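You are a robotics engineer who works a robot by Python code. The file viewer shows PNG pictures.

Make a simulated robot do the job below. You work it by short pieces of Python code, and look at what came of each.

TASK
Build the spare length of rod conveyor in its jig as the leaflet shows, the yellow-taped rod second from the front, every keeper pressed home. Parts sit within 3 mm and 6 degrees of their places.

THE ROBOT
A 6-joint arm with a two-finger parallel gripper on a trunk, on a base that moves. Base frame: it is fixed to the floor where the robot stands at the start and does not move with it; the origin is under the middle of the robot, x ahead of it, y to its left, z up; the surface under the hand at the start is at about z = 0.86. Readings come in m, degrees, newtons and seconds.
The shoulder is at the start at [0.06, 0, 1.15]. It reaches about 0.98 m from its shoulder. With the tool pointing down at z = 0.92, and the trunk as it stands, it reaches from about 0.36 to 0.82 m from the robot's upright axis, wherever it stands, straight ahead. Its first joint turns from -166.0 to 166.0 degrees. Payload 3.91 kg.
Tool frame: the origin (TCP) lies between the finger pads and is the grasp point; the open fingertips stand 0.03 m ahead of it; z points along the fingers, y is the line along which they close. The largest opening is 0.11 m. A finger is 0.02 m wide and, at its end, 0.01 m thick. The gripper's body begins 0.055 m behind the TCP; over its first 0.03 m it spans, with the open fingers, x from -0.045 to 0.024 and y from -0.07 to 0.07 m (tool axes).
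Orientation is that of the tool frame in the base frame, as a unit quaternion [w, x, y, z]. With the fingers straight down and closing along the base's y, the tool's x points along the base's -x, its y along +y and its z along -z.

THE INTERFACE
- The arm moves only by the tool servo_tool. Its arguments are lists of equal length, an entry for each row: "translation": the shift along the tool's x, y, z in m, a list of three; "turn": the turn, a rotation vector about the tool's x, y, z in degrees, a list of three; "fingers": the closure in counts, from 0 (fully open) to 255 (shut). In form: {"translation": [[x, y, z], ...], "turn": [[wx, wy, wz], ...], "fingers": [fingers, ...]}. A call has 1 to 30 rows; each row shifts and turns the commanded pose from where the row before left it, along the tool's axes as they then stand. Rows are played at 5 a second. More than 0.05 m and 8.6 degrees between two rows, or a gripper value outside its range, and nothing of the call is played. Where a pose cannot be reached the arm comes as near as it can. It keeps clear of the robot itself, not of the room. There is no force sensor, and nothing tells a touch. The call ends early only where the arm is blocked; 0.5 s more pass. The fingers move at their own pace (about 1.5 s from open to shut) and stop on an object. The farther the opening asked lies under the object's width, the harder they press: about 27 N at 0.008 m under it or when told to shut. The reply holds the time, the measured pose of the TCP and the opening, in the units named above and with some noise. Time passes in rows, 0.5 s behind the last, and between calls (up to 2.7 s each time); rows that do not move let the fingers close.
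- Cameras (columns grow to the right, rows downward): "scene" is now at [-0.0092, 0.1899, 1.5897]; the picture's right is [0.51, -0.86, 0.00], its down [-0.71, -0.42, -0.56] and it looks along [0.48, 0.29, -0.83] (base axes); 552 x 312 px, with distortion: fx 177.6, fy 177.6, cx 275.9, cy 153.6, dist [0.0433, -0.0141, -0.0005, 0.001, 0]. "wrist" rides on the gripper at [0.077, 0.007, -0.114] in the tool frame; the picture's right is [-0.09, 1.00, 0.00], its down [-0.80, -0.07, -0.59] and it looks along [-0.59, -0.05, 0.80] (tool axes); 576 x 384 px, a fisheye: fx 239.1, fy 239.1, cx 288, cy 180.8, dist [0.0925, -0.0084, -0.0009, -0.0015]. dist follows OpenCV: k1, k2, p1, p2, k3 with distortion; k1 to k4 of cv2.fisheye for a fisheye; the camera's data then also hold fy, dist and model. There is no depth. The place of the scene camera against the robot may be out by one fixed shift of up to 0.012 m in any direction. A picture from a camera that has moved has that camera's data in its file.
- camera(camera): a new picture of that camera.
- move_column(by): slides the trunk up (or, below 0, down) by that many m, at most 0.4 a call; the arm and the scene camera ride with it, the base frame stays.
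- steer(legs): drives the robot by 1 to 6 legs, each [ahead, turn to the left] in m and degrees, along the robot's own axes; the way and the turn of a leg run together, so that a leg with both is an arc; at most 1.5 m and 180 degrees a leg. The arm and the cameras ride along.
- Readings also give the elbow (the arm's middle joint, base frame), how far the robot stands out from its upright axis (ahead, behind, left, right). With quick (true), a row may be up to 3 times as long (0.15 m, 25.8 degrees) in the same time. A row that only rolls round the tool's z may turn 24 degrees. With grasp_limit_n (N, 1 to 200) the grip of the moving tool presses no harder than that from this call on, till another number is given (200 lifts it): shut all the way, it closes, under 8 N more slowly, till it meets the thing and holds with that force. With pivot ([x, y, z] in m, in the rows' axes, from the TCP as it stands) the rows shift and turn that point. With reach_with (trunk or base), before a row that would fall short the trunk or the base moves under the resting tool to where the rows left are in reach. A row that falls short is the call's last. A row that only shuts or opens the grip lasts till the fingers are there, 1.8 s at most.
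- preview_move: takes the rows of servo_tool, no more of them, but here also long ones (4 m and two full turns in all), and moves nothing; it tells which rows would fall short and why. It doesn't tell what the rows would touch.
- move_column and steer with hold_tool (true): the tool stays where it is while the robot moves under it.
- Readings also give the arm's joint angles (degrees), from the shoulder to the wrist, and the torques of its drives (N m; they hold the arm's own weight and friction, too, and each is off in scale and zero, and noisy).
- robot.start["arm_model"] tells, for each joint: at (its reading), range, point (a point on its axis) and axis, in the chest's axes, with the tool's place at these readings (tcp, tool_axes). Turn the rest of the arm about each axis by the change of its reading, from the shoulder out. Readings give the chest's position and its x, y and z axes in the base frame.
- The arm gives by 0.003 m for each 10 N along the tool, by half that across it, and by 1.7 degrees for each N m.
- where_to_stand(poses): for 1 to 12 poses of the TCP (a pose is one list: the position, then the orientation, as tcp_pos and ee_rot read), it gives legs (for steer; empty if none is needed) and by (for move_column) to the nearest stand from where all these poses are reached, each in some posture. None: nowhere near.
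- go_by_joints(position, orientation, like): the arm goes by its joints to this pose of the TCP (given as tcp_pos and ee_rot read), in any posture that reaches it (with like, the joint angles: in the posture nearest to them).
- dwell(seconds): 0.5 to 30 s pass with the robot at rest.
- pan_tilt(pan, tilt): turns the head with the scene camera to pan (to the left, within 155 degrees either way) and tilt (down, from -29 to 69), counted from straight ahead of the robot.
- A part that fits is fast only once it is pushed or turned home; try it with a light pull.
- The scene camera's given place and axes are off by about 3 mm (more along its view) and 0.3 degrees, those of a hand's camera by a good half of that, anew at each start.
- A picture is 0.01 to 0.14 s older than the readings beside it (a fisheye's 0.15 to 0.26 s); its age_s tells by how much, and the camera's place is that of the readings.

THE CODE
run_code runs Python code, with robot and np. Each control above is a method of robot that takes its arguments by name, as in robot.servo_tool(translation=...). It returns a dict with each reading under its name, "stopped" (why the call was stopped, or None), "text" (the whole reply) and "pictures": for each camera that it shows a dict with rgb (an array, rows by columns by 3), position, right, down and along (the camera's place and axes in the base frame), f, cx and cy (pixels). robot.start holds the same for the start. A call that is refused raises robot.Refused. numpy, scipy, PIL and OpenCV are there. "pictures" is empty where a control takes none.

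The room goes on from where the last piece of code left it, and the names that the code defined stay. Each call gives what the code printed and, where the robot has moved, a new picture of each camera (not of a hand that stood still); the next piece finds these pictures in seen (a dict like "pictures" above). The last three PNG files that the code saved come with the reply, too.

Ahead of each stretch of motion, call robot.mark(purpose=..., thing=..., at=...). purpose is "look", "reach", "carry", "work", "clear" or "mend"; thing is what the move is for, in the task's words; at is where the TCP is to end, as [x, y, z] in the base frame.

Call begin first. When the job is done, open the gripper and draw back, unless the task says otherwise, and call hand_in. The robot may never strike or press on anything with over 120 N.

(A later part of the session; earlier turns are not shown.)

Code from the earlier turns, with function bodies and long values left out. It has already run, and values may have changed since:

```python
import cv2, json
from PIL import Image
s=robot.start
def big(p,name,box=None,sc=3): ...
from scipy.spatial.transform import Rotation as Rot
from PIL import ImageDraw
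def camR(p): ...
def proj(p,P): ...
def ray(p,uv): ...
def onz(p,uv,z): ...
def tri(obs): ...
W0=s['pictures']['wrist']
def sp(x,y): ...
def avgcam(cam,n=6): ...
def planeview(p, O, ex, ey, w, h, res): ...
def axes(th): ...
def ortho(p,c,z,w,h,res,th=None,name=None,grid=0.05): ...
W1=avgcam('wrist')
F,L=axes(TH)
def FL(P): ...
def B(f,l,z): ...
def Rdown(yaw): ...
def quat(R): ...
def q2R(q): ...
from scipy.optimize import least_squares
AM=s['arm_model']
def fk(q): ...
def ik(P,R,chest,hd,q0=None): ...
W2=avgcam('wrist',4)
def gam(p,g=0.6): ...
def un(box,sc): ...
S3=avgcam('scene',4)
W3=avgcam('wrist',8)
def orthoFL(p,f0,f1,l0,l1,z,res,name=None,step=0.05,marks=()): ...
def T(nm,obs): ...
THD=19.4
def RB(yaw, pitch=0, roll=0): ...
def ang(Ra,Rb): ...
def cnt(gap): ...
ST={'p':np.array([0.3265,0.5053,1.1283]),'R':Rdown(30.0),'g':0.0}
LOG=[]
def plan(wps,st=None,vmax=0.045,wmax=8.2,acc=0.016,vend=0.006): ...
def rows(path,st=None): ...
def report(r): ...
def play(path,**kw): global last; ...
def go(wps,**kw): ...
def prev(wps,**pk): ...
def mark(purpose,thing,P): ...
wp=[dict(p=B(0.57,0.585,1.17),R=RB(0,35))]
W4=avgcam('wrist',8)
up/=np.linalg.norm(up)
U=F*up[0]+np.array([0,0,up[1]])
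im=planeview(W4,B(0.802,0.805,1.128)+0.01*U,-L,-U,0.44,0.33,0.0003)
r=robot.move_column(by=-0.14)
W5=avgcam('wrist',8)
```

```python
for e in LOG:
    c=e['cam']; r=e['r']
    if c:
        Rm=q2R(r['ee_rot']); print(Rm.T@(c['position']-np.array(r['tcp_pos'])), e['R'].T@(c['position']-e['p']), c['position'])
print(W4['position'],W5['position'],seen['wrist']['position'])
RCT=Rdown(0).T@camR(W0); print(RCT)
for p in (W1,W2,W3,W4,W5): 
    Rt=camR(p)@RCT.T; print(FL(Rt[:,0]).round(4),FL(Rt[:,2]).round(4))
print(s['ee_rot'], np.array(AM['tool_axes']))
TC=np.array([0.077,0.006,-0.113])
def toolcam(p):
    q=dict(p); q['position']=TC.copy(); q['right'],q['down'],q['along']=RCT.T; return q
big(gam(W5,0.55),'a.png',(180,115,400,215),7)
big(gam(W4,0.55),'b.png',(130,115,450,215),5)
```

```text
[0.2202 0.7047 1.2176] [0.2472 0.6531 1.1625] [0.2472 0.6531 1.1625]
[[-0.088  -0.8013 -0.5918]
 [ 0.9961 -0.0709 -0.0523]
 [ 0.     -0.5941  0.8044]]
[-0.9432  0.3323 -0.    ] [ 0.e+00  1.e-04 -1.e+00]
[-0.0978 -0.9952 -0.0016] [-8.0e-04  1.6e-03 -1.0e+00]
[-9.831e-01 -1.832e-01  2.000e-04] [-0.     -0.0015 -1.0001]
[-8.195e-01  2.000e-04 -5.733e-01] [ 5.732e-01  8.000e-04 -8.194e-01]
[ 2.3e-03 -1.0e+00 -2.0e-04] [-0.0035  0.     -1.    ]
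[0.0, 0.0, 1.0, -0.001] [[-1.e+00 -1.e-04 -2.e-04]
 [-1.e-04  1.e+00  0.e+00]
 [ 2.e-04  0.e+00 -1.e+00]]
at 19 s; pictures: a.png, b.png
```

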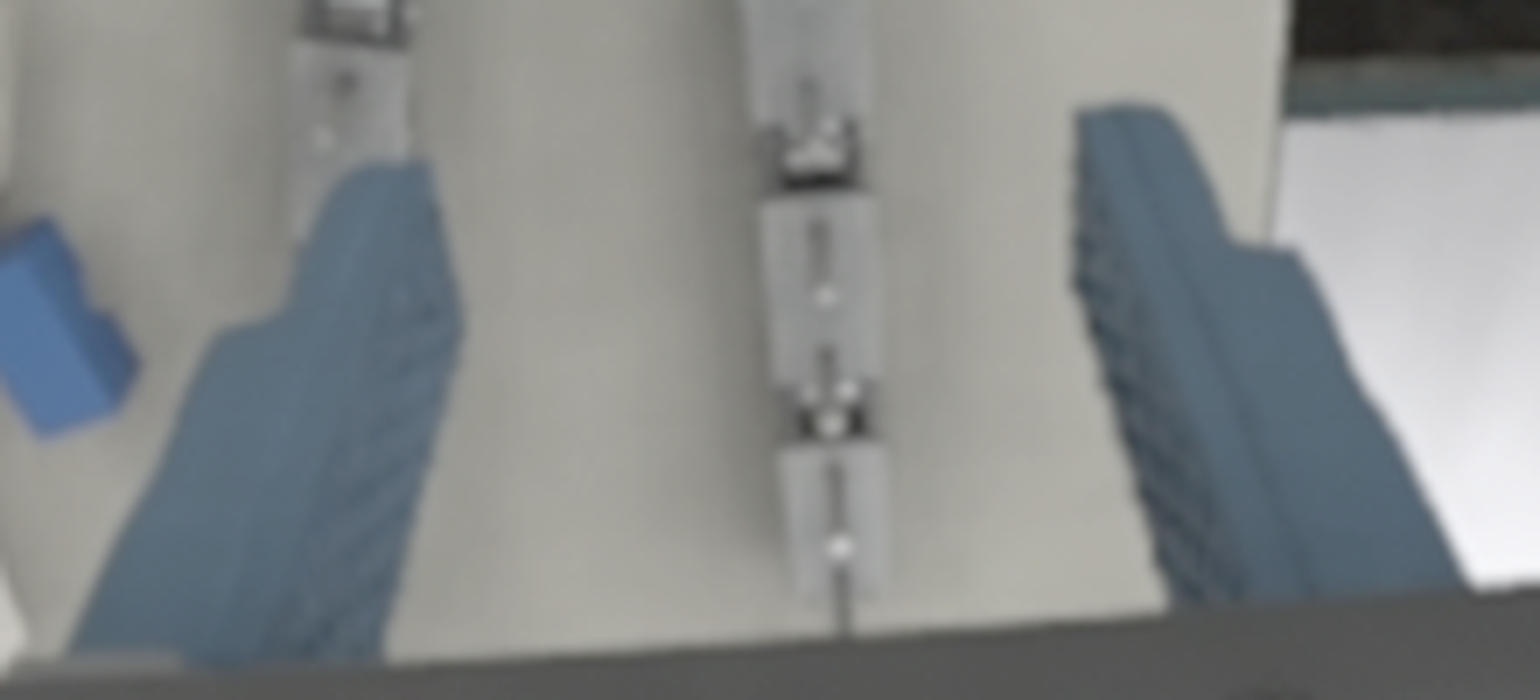

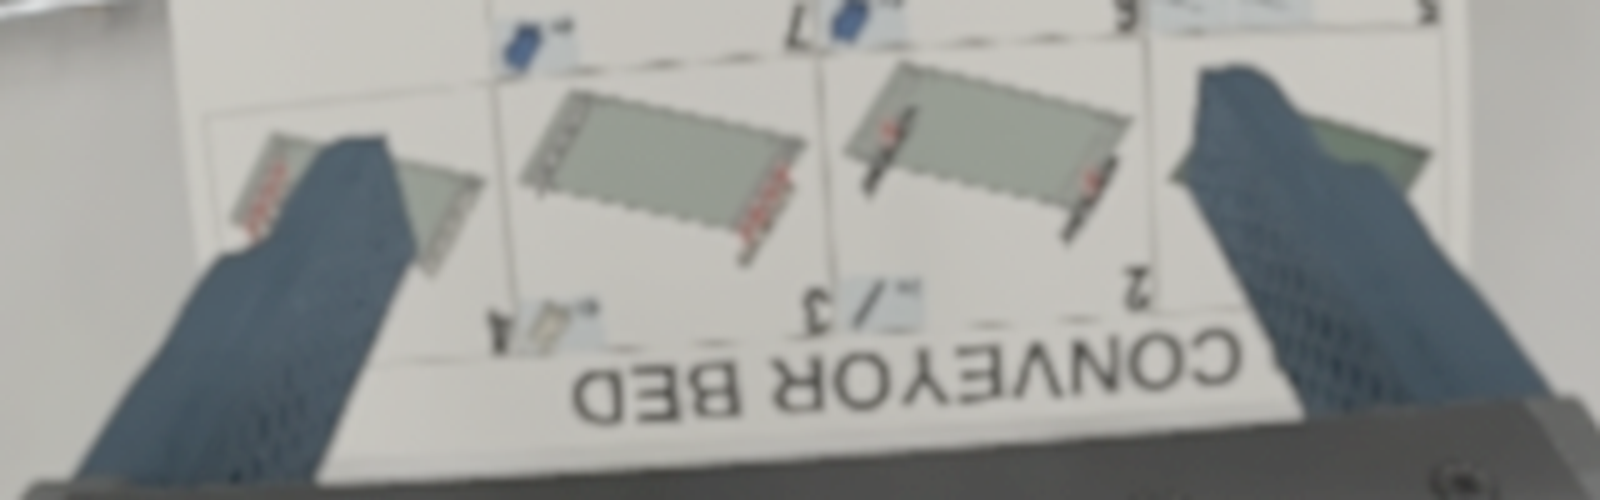

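```python
TC=np.array([0.0768,0.0066,-0.1135])
def toolpose(p):
    Rt=camR(p)@RCT.T; U_,_,V_=np.linalg.svd(Rt); Rt=U_@V_
    return p['position']-Rt@TC,Rt
u5=un((180,115),7); u4=un((130,115),5)
c=toolcam(W5)
for nm,uv in [('R near',u5(1077,108)),('R far',u5(1075,280)),('L near',u5(428,163)),('L far',u5(465,328)),('R near',u4(1202,70)),('R far',u4(1188,178)),('L near',u4(385,138)),('L far',u4(416,252))]:
    print(nm,(onz(c,uv,0.03)[0]*1000).round(1))
print(FL(toolpose(W5)[0]))
def draw(p,box,sc,segs=(),pts=(),name='a.png',g=0.7):
    im=Image.fromarray(gam(p,g)['rgb']).crop(box); im=im.resize((int(im.width*sc),int(im.height*sc)),Image.BICUBIC); d=ImageDraw.Draw(im)
    tf=lambda uv:(uv-np.array(box[:2])+.5)*sc-.5
    for sg in segs:
        col=(255,0,0)
        if isinstance(sg,tuple): sg,col=sg
        sg=np.asarray(sg,float); P=np.concatenate([np.linspace(sg[i],sg[i+1],8) for i in range(len(sg)-1)])
        d.line([tuple(x) for x in tf(proj(p,P))],fill=col)
    for P in pts:
        x,y=tf(proj(p,np.asarray(P))); d.ellipse([x-2,y-2,x+2,y+2],outline=(255,255,0))
    if name: im.save(name)
    return im
def chain_model(fc,lc,yaw,zt,pitch=0.058,pl=0.042,w=0.0215,h=0.025):
    a=np.radians(yaw); ax=F*np.cos(a)+L*np.sin(a); ay=np.cross([0,0,1],ax); C=B(fc,lc,zt); Z=np.array([0,0,1.])
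    segs=[];pts=[]
    for k in range(4):
        c=C+ax*(k-1.5)*pitch
        segs.append([c+ax*sx*pl/2+ay*sy*w/2 for sx,sy in[(-1,-1),(1,-1),(1,1),(-1,1),(-1,-1)]])
        for sg in(-1,1): pts+= [c+ax*sg*pitch/4,c+ax*sg*pitch/4+Z*h]
    return segs,pts
sg,pt=chain_model(0.4503,0.6738,89.6,0.878)
sg2,pt2=chain_model(0.5395,0.689,76.5,0.878)
draw(W5,(200,30,340,210),6,sg+sg2,pt+pt2,'a.png')
draw(W3,(395,60,525,175),9,sg+sg2,pt+pt2,'b.png')
draw(W2,(60,160,140,260),11,sg+sg2,pt+pt2,'c.png')
```

```text
R near [ 9.9 30.6 30. ]
R far [-8.9 30.6 30. ]
L near [  9.6 -31.1  30. ]
L far [ -9.1 -30.9  30. ]
R near [ 9.4 55.4 30. ]
R far [-7.1 54.9 30. ]
L near [  9.  -55.6  30. ]
L far [ -9.7 -56.1  30. ]
[0.45611084 0.61073695 1.04898658]
at 19 s; pictures: a.png, b.png, c.png
```

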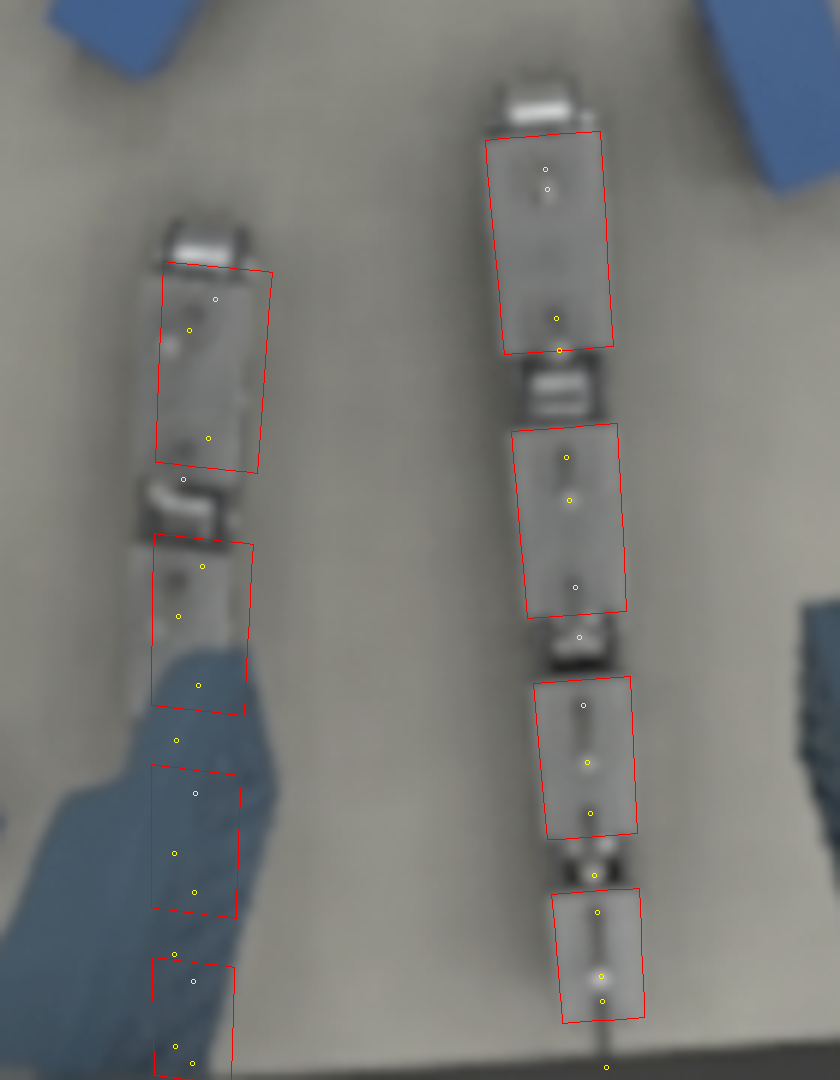

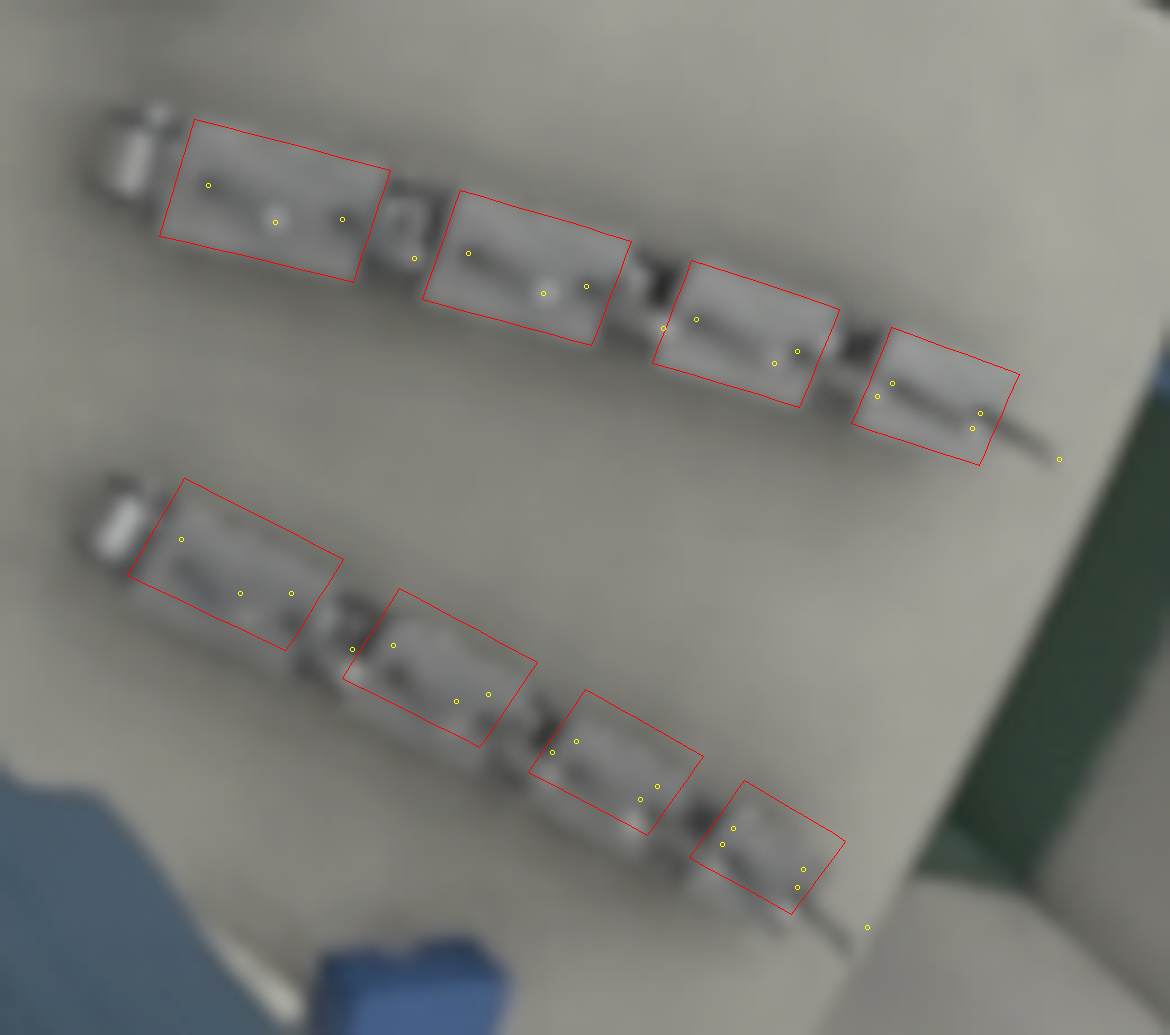

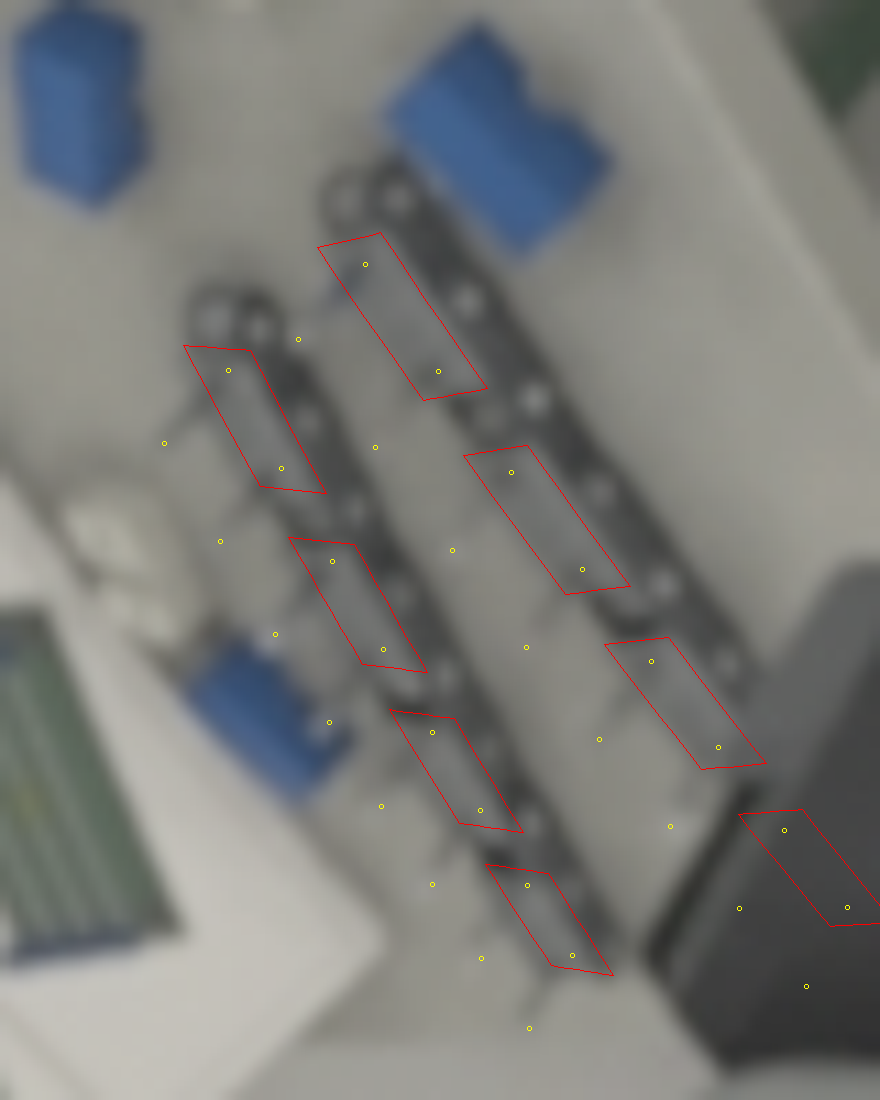

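```python
def rect(fc,lc,z,a,b,yaw=0):
    t=np.radians(yaw); ax=F*np.cos(t)+L*np.sin(t); ay=np.cross([0,0,1],ax); C=B(fc,lc,z)
    return [C+ax*sx*a/2+ay*sy*b/2 for sx,sy in[(-1,-1),(1,-1),(1,1),(-1,1),(-1,-1)]]
from scipy.ndimage import map_coordinates, gaussian_filter
def samp(p,P,ch=None):
    uv=proj(p,P); im=p['rgb'].astype(float); im=im.mean(2) if ch is None else im@np.array(ch,float)
    return map_coordinates(im,[uv[...,1],uv[...,0]],order=3,mode='nearest')
# plane sweep on the plate's mottling
ff,ll=np.meshgrid(np.arange(0.46,0.60,0.001),np.arange(0.09,0.36,0.001),indexing='ij')
def BB(f,l,z): return f[...,None]*F+l[...,None]*L+np.array([0,0,1.])*np.asarray(z)[...,None]
for z in np.arange(0.858,0.875,0.002):
    o=[]
    for p in (W1,W3):
        a=samp(p,BB(ff,ll,z)); a=gaussian_filter(a,1.5)-gaussian_filter(a,8); o.append(a[10:-15,10:-10].ravel())
    print(round(z,3),np.corrcoef(*o)[0,1].round(3))
sl=[rect(0.498,0.417,0.872,0.25,0.0317),rect(0.498,0.417,0.872,0.241,0.023),(rect(0.498,0.2155,0.866,0.258,0.462),(0,255,255)),(rect(0.498,0.2155,0.860,0.258,0.462),(0,0,255))]
draw(W2,(55,85,105,135),18,sl,name='a.png')
draw(W2,(55,85,105,135),18,name='b.png')
draw(W3,(280,0,360,170),7,sl,name='c.png')
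```

```text
0.858 0.268
0.86 0.431
0.862 0.593
0.864 0.716
0.866 0.757
0.868 0.698
0.87 0.565
0.872 0.403
0.874 0.25
at 19 s; pictures: a.png, b.png, c.png
```

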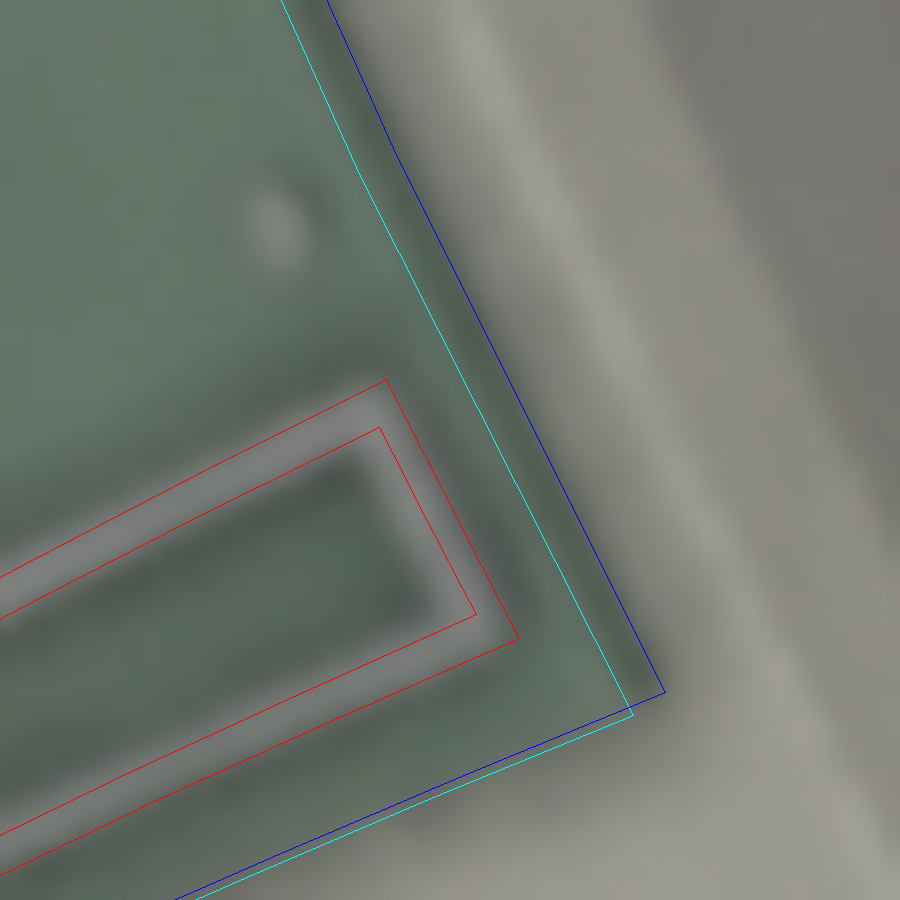

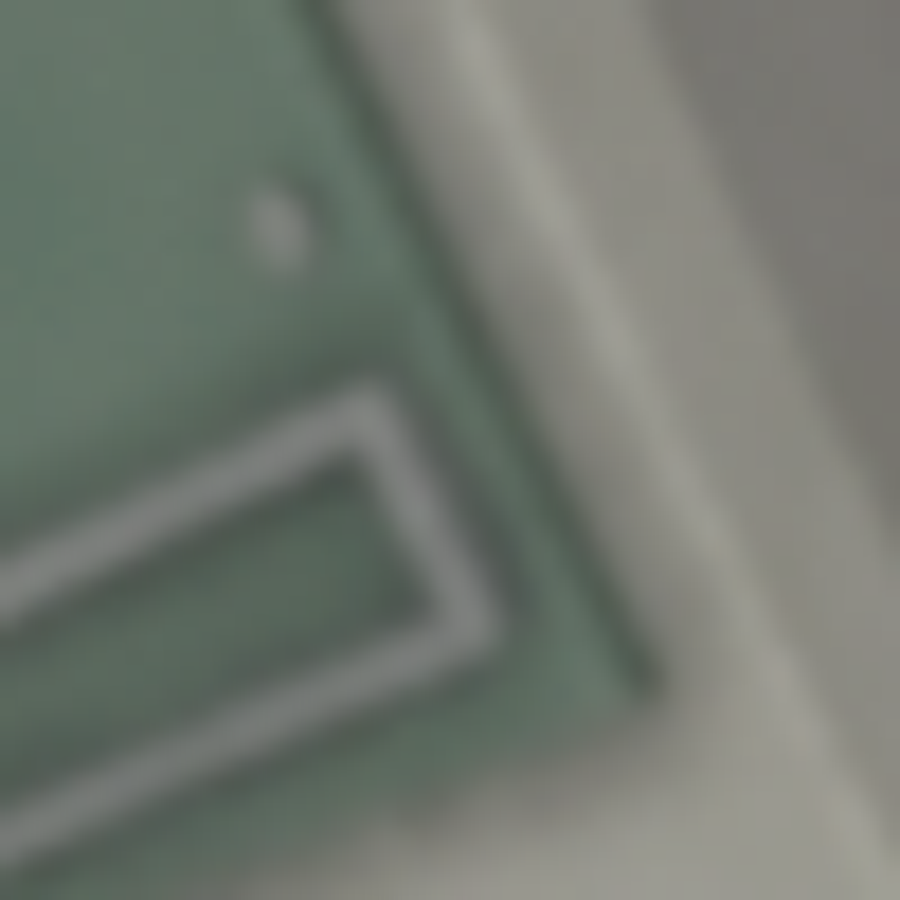

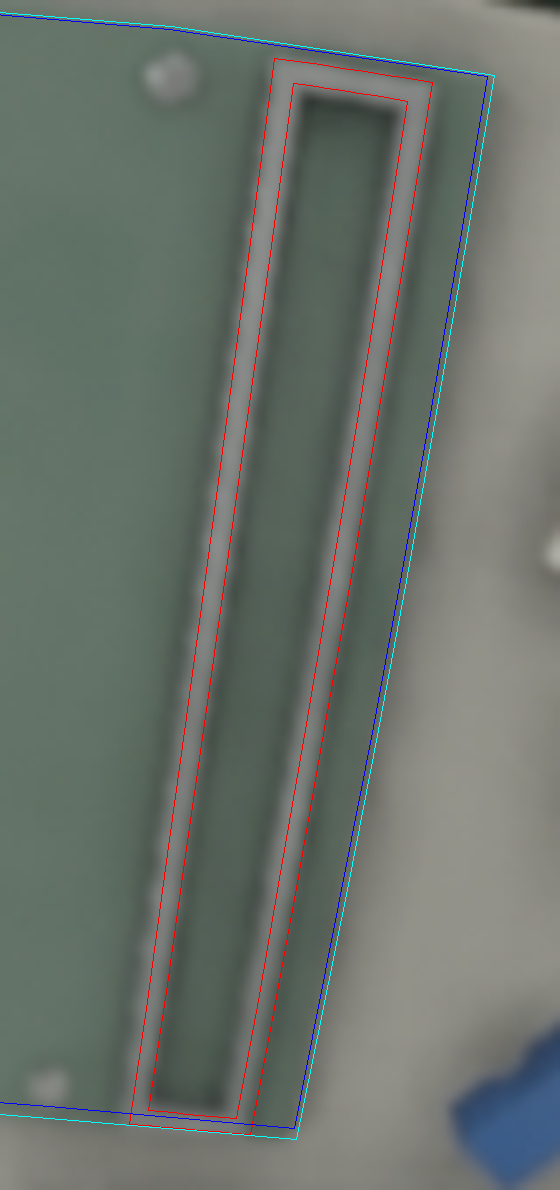

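```python
def mask_ok(p,uv,gap):
    # hide gripper body and fingers
    m=np.ones(len(uv),bool)
    m&=(uv[:,1]>3)&(uv[:,0]>3)&(uv[:,0]<572)&(np.hypot(uv[:,0]-288,uv[:,1]-181)<285)
    m&=uv[:,1]<(208-(uv[:,0]-135)*0.05)
    c=toolcam(p)
    for sg in(-1,1):
        P=np.array([[x,sg*(gap/2+y),z] for x in(-0.013,0.013) for y,z in[(-0.002,0.033),(0.013,0.033),(0.022,0.0),(0.03,-0.05),(-0.002,-0.05)]])
        h=cv2.convexHull(proj(c,P).astype(np.float32))
        m&=np.array([cv2.pointPolygonTest(h,(float(a),float(b)),True)<-2 for a,b in uv])
    return m
def ridge(p,P,n,half=0.005,sign=1,ch=None):
    t=np.linspace(-half,half,41)
    prof=samp(p,P[:,None,:]+t[None,:,None]*n,ch)*sign
    out=[]
    for pr in prof:
        i=np.argmax(pr[8:-8])+8
        lo=max(pr[:i].min(),pr[i:].min()); w=np.clip(pr-(lo+0.4*(pr[i]-lo)),0,None)
        j0=i;j1=i
        while j0>0 and w[j0]>0:j0-=1
        while j1<40 and w[j1]>0:j1+=1
        out.append((w[j0:j1+1]@t[j0:j1+1])/max(w[j0:j1+1].sum(),1e-9) if w.sum()>0 else np.nan)
    return np.array(out)
def slot_lines(x):
    fc,lc,yaw,hs,hw,hl,z=x; t=np.radians(yaw); ax=F*np.cos(t)+L*np.sin(t); ay=np.cross([0,0,1],ax); C=B(fc,lc,z); out=[]
    for sd in(1,-1):
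        for k in(1,-1):
            out.append((C+ay*(sd*hs+k*hw)+np.linspace(-0.11,0.11,45)[:,None]*ax,ay))
            out.append((C+ay*sd*hs+ax*k*hl+np.linspace(-0.006,0.006,7)[:,None]*ay,ax))
    return out
def fit_lines(linefn,x0,views,fixed=(),half=0.006,it=2,sign=1):
    x=np.array(x0,float); free=[i for i in range(len(x)) if i not in fixed]
    for _ in range(it):
        obs=[]
        for vi,(p,gap) in enumerate(views):
            for li,(P,n) in enumerate(linefn(x)):
                m=mask_ok(p,proj(p,P),gap)&mask_ok(p,proj(p,P+n*half),gap)&mask_ok(p,proj(p,P-n*half),gap)
                if m.sum()<3: continue
                d=ridge(p,P[m],n,half,sign); ok=np.isfinite(d)
                Q=P[m][ok]+d[ok,None]*n; obs.append((vi,li,p['position'],Q-p['position']))
        def res(y,sep=False):
            xx=x.copy(); xx[free]=y; Ls=linefn(xx); o=[]
            for vi,li,c,r in obs:
                P,n=Ls[li]; Q=c+r*((P[0,2]-c[2])/r[:,2])[:,None]; o.append((Q-P[0])@n*1000)
            return o if sep else np.concatenate(o)
        r=least_squares(res,x[free],loss='soft_l1',f_scale=0.3,x_scale=np.where(np.abs(x[free])>2,1,0.01)); x[free]=r.x
    for (vi,li,_,_),e in zip(obs,res(r.x,True)): print('  view',vi,'line',li,len(e),'mean %.2f sd %.2f'%(np.median(e),e.std()))
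    return x
JX=fit_lines(slot_lines,[0.498,0.2155,0.2,0.2005,0.013,0.1225,0.872],[(W1,0.11),(W2,0.11),(W3,0.11)])
print(JX.round(4))
```

```text
view 0 line 0 5 mean 1.98 sd 0.56
  view 0 line 1 7 mean -1.32 sd 0.34
  view 0 line 2 13 mean 1.09 sd 0.36
  view 0 line 4 38 mean -2.02 sd 1.63
  view 0 line 6 45 mean -1.87 sd 1.84
  view 1 line 0 45 mean -0.00 sd 0.13
  view 1 line 1 7 mean 3.89 sd 1.52
  view 1 line 2 45 mean -0.25 sd 0.18
  view 1 line 3 7 mean 3.50 sd 0.13
  view 2 line 0 45 mean 0.12 sd 0.31
  view 2 line 1 7 mean -0.33 sd 0.24
  view 2 line 2 45 mean -0.08 sd 0.33
  view 2 line 3 7 mean -0.13 sd 0.07
  view 2 line 4 45 mean 0.10 sd 0.23
  view 2 line 5 7 mean 0.78 sd 0.71
  view 2 line 6 45 mean 0.28 sd 0.23
  view 2 line 7 7 mean -1.01 sd 0.83
[ 0.4977  0.2149 -0.3562  0.2009  0.0133  0.1235  0.8713]
at 19 s; pictures: none, as the robot has not moved
```

```python
def snap(n=4):
    p=avgcam('wrist',n); P,Rt=toolpose(p); p['P']=P; p['Rt']=Rt; p['gap']=last['finger_gap']; p['cmd']=(ST['p'].copy(),ST['R'].copy())
    rv=np.degrees(Rot.from_matrix(Rt@ST['R'].T).as_rotvec())
    print('   cam-pose',FL(P).round(4),'minus cmd mm',(FL(P-ST['p'])*1000).round(1),'rot',FL(rv).round(2))
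    V.append(p); return p
V=[]
for p,g in((W3,.11),(W4,.11),(W5,.06)):
    p['P'],p['Rt']=toolpose(p); p['gap']=g; V.append(p)
r=go([dict(p=B(0.4503,0.6738,0.98),R=RB(89.6),g=cnt(0.046),r=0.04),dict(p=B(0.4503,0.6738,0.935))])
p=snap()
sg,pt=chain_model(0.4503,0.6738,89.6,0.878)
draw(p,(200,0,380,210),5,sg,pt,'a.png')
draw(p,(200,0,380,210),5,name='b.png')
```

```text
t 20.4 cmd [0.4503 0.6738 0.935 ] meas-cmd mm [-0.5  0.2  2. ] rot [0.03 0.16 0.22] gap 0.0468 stopped None
   q [-43.3, 34.7, 0.0, 89.9, 0.1, 55.5, -35.7] tau [0.09, -18.62, 0.2, -5.43, -0.13, 0.36, 0.15] chest [0.0478 0.1891 1.0124]
   cam-pose [0.4514 0.6743 0.9378] minus cmd mm [1.1 0.5 2.8] rot [-0.05  0.02  0.14]
at 20 s; pictures: scene, wrist, a.png, b.png
```

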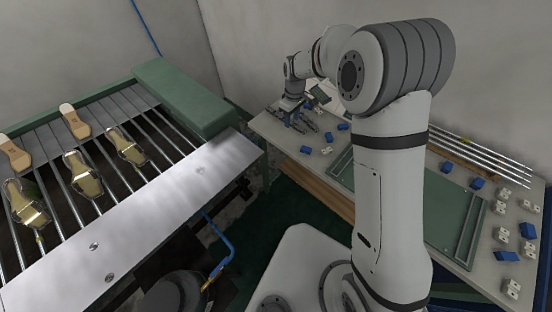

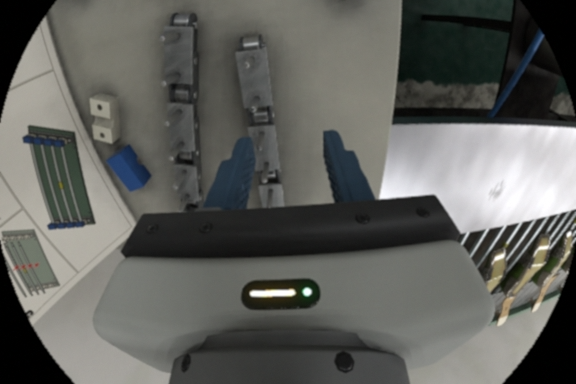

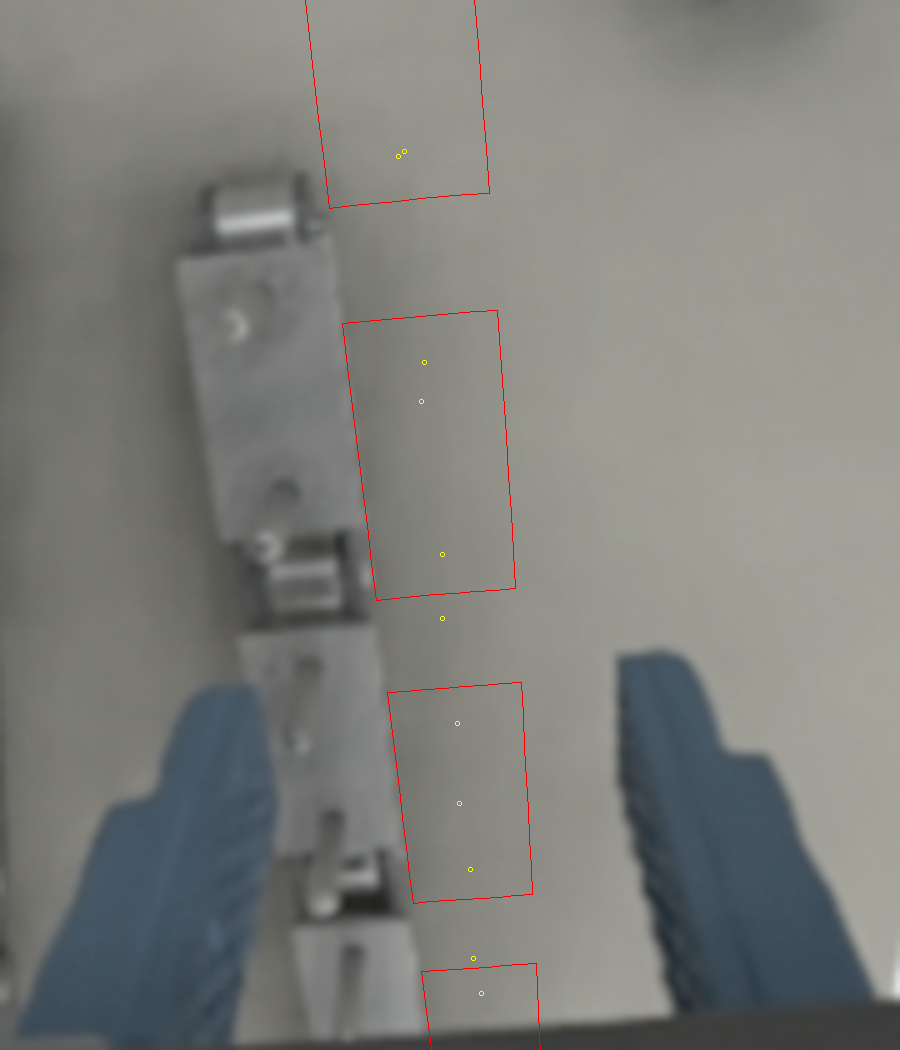

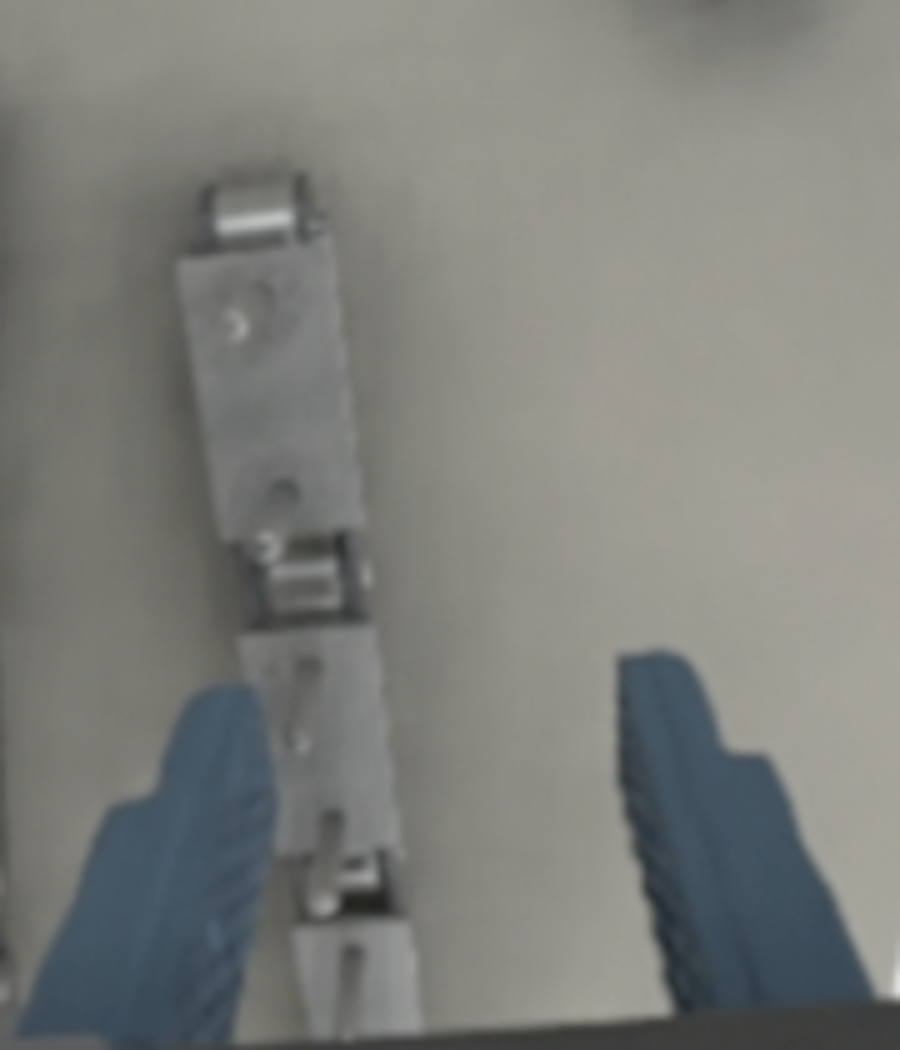

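```python
print(p['age_s'],p['position'],seen['wrist']['position'],seen['wrist']['age_s'])
p2=snap()
orthoFL(p2,0.36,0.68,0.47,0.86,0.88,0.0003,'a.png',step=0.02)
S6=avgcam('scene',4)
draw(S6,(255,85,335,165),12,sg,pt,name='b.png')
draw(S3,(265,100,345,180),12,sg,pt,name='c.png')
```

```text
0.237 [0.2208 0.7113 1.0514] [0.2208 0.7113 1.0514] 0.237
   cam-pose [0.4514 0.6743 0.9378] minus cmd mm [1.1 0.5 2.8] rot [-0.05  0.02  0.14]
at 20 s; pictures: a.png, b.png, c.png
```

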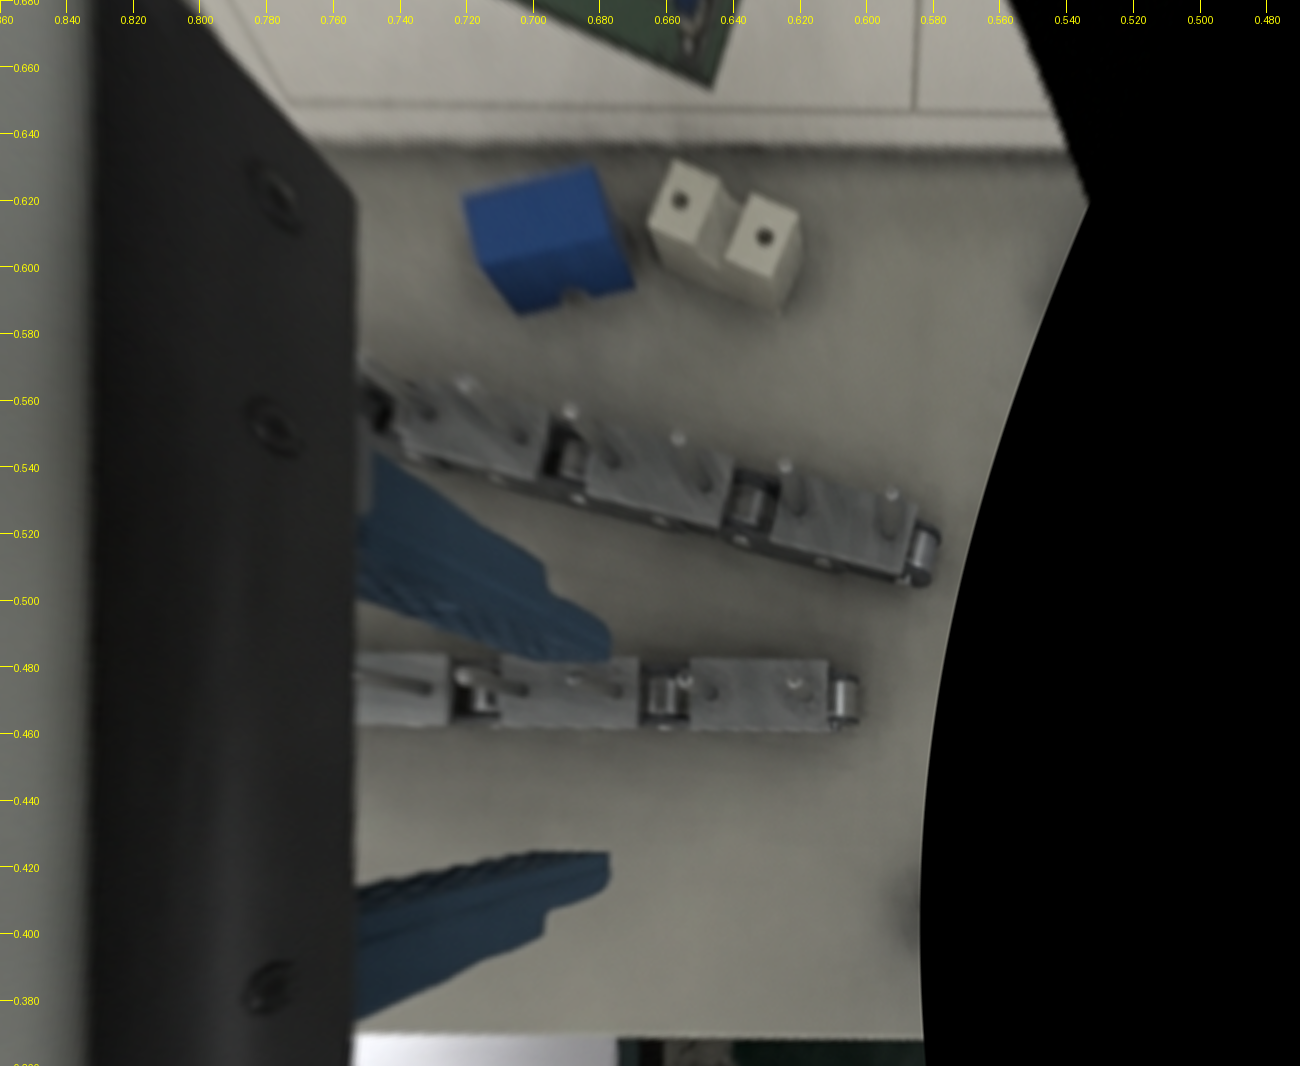

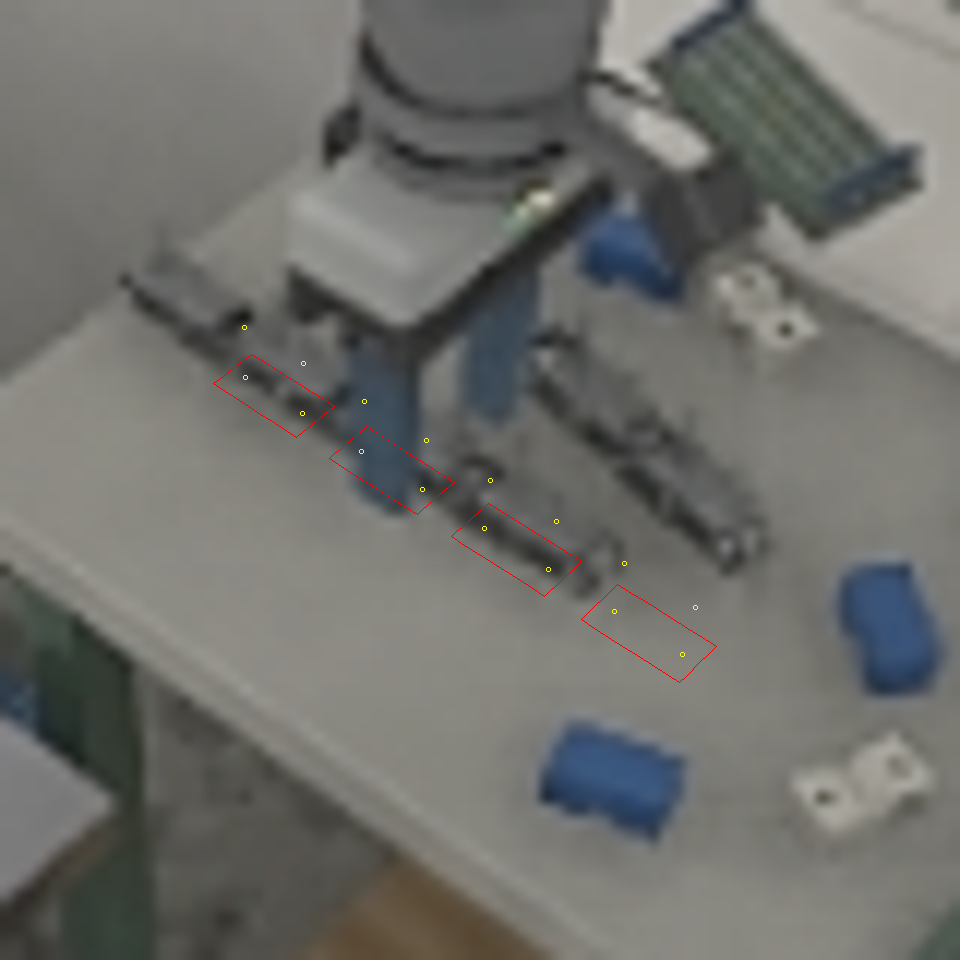

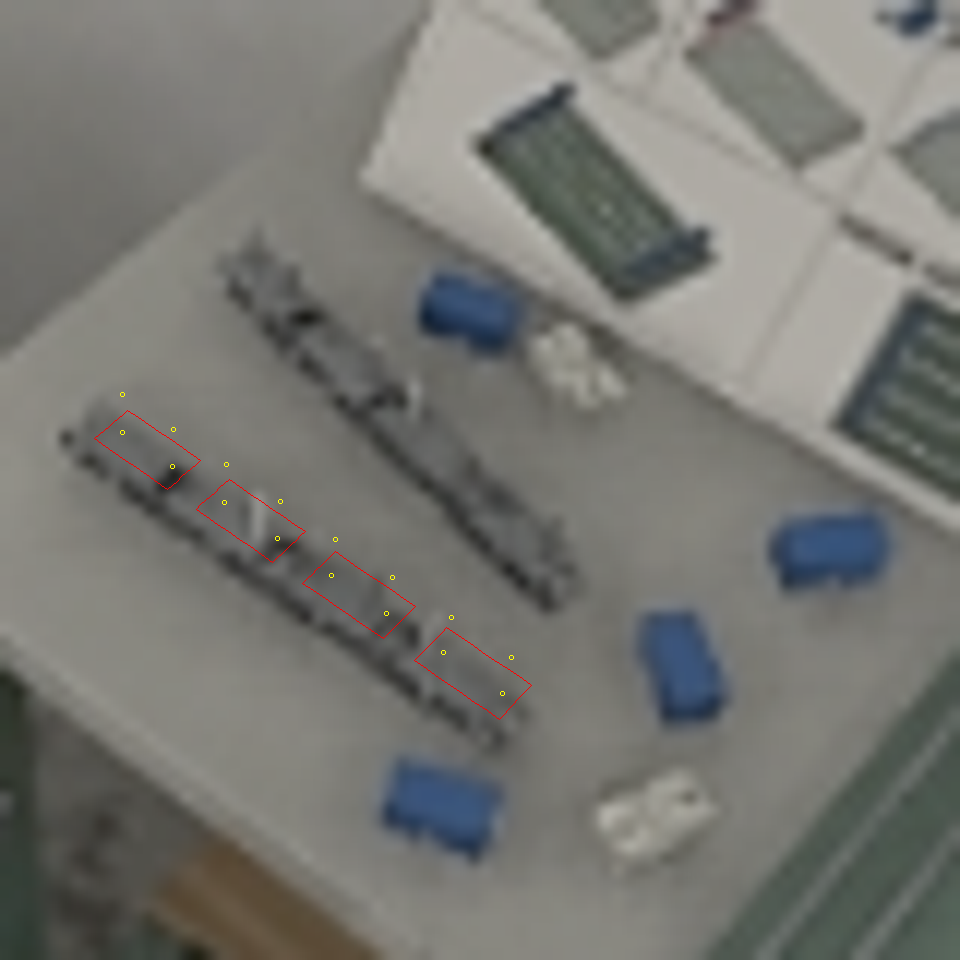

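```python
sg,pt=chain_model(0.4730,0.7203,89.2,0.878)
draw(p2,(200,0,380,210),5,sg,pt,'a.png')
mark('mend','first side chain',B(0.473,0.7203,0.899))
r=go([dict(p=B(0.461,0.697,0.948),r=0.02),dict(p=B(0.4725,0.720,0.935),R=RB(89.2))])
p=snap()
draw(p,(200,0,380,210),5,sg,pt,'b.png')
```

```text
t 21.4 cmd [0.4725 0.72   0.935 ] meas-cmd mm [-0.4  0.4 -0.3] rot [-0.26  0.38  0.11] gap 0.0468 stopped None
   q [-44.1, 41.7, 0.0, 77.3, 0.1, 61.4, -34.5] tau [0.68, -23.75, 0.09, -7.33, -0.07, 0.19, 0.08] chest [0.0482 0.1895 1.0122]
   cam-pose [0.4728 0.7196 0.9352] minus cmd mm [ 0.3 -0.4  0.2] rot [-0.25  0.26  0.09]
at 21 s; pictures: scene, wrist, a.png, b.png
```

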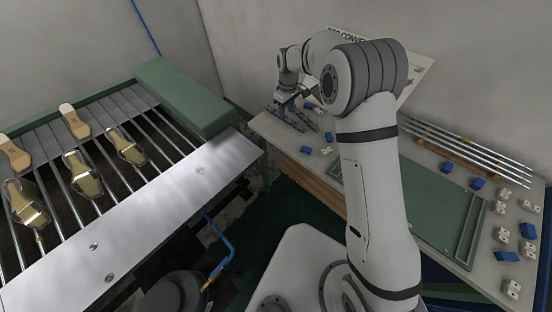

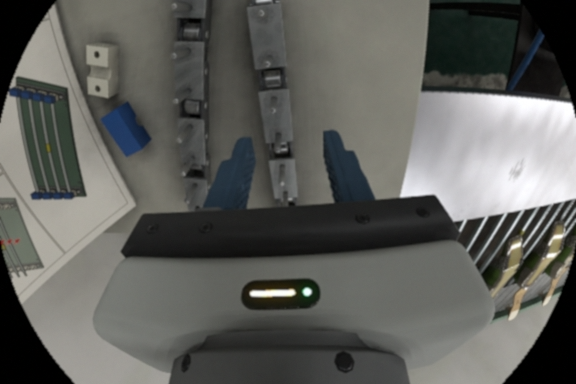

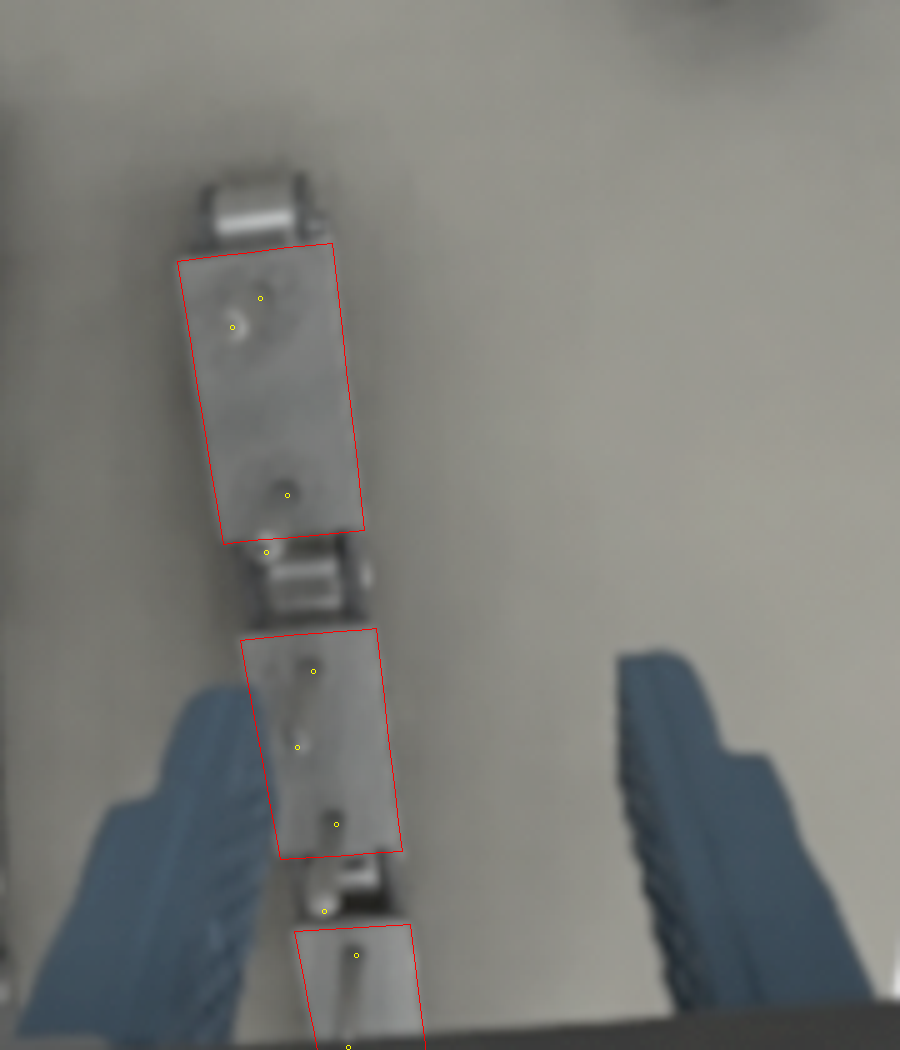

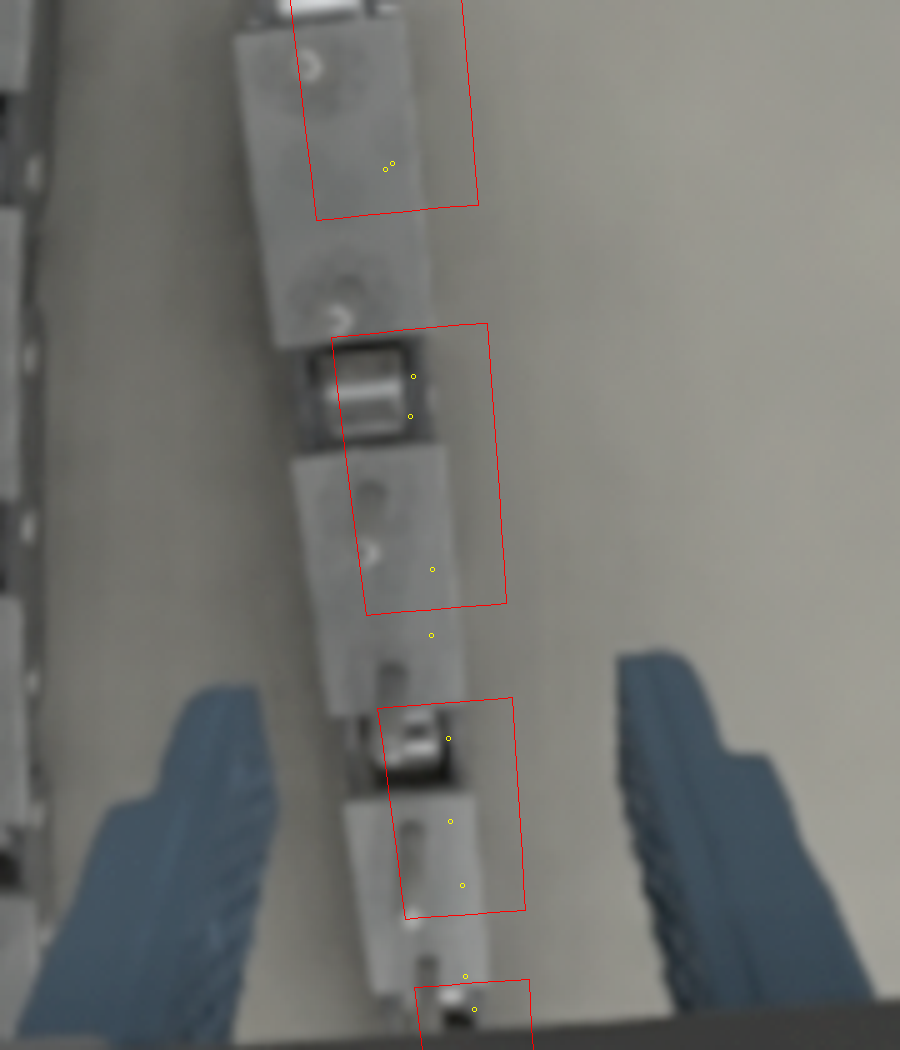

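```python
pa=p
last=robot.dwell(seconds=0.6); report(last)
p=snap()
sg,pt=chain_model(0.4805,0.7375,89.2,0.878)
draw(pa,(200,0,380,210),5,sg,pt,'a.png')
draw(p,(200,0,380,210),5,sg,pt,'b.png')
```

```text
t 22.0 cmd [0.4725 0.72   0.935 ] meas-cmd mm [-0.5  0.3 -0.7] rot [-0.2   0.28  0.11] gap 0.0468 stopped None
   q [-44.1, 41.6, 0.0, 77.5, 0.1, 61.2, -34.5] tau [0.9, -23.18, -0.07, -7.44, -0.05, 0.3, 0.06] chest [0.0483 0.1895 1.0122]
   cam-pose [0.4738 0.7207 0.934 ] minus cmd mm [ 1.3  0.7 -1. ] rot [-0.18  0.29  0.05]
at 22 s; pictures: scene, wrist, a.png, b.png
```

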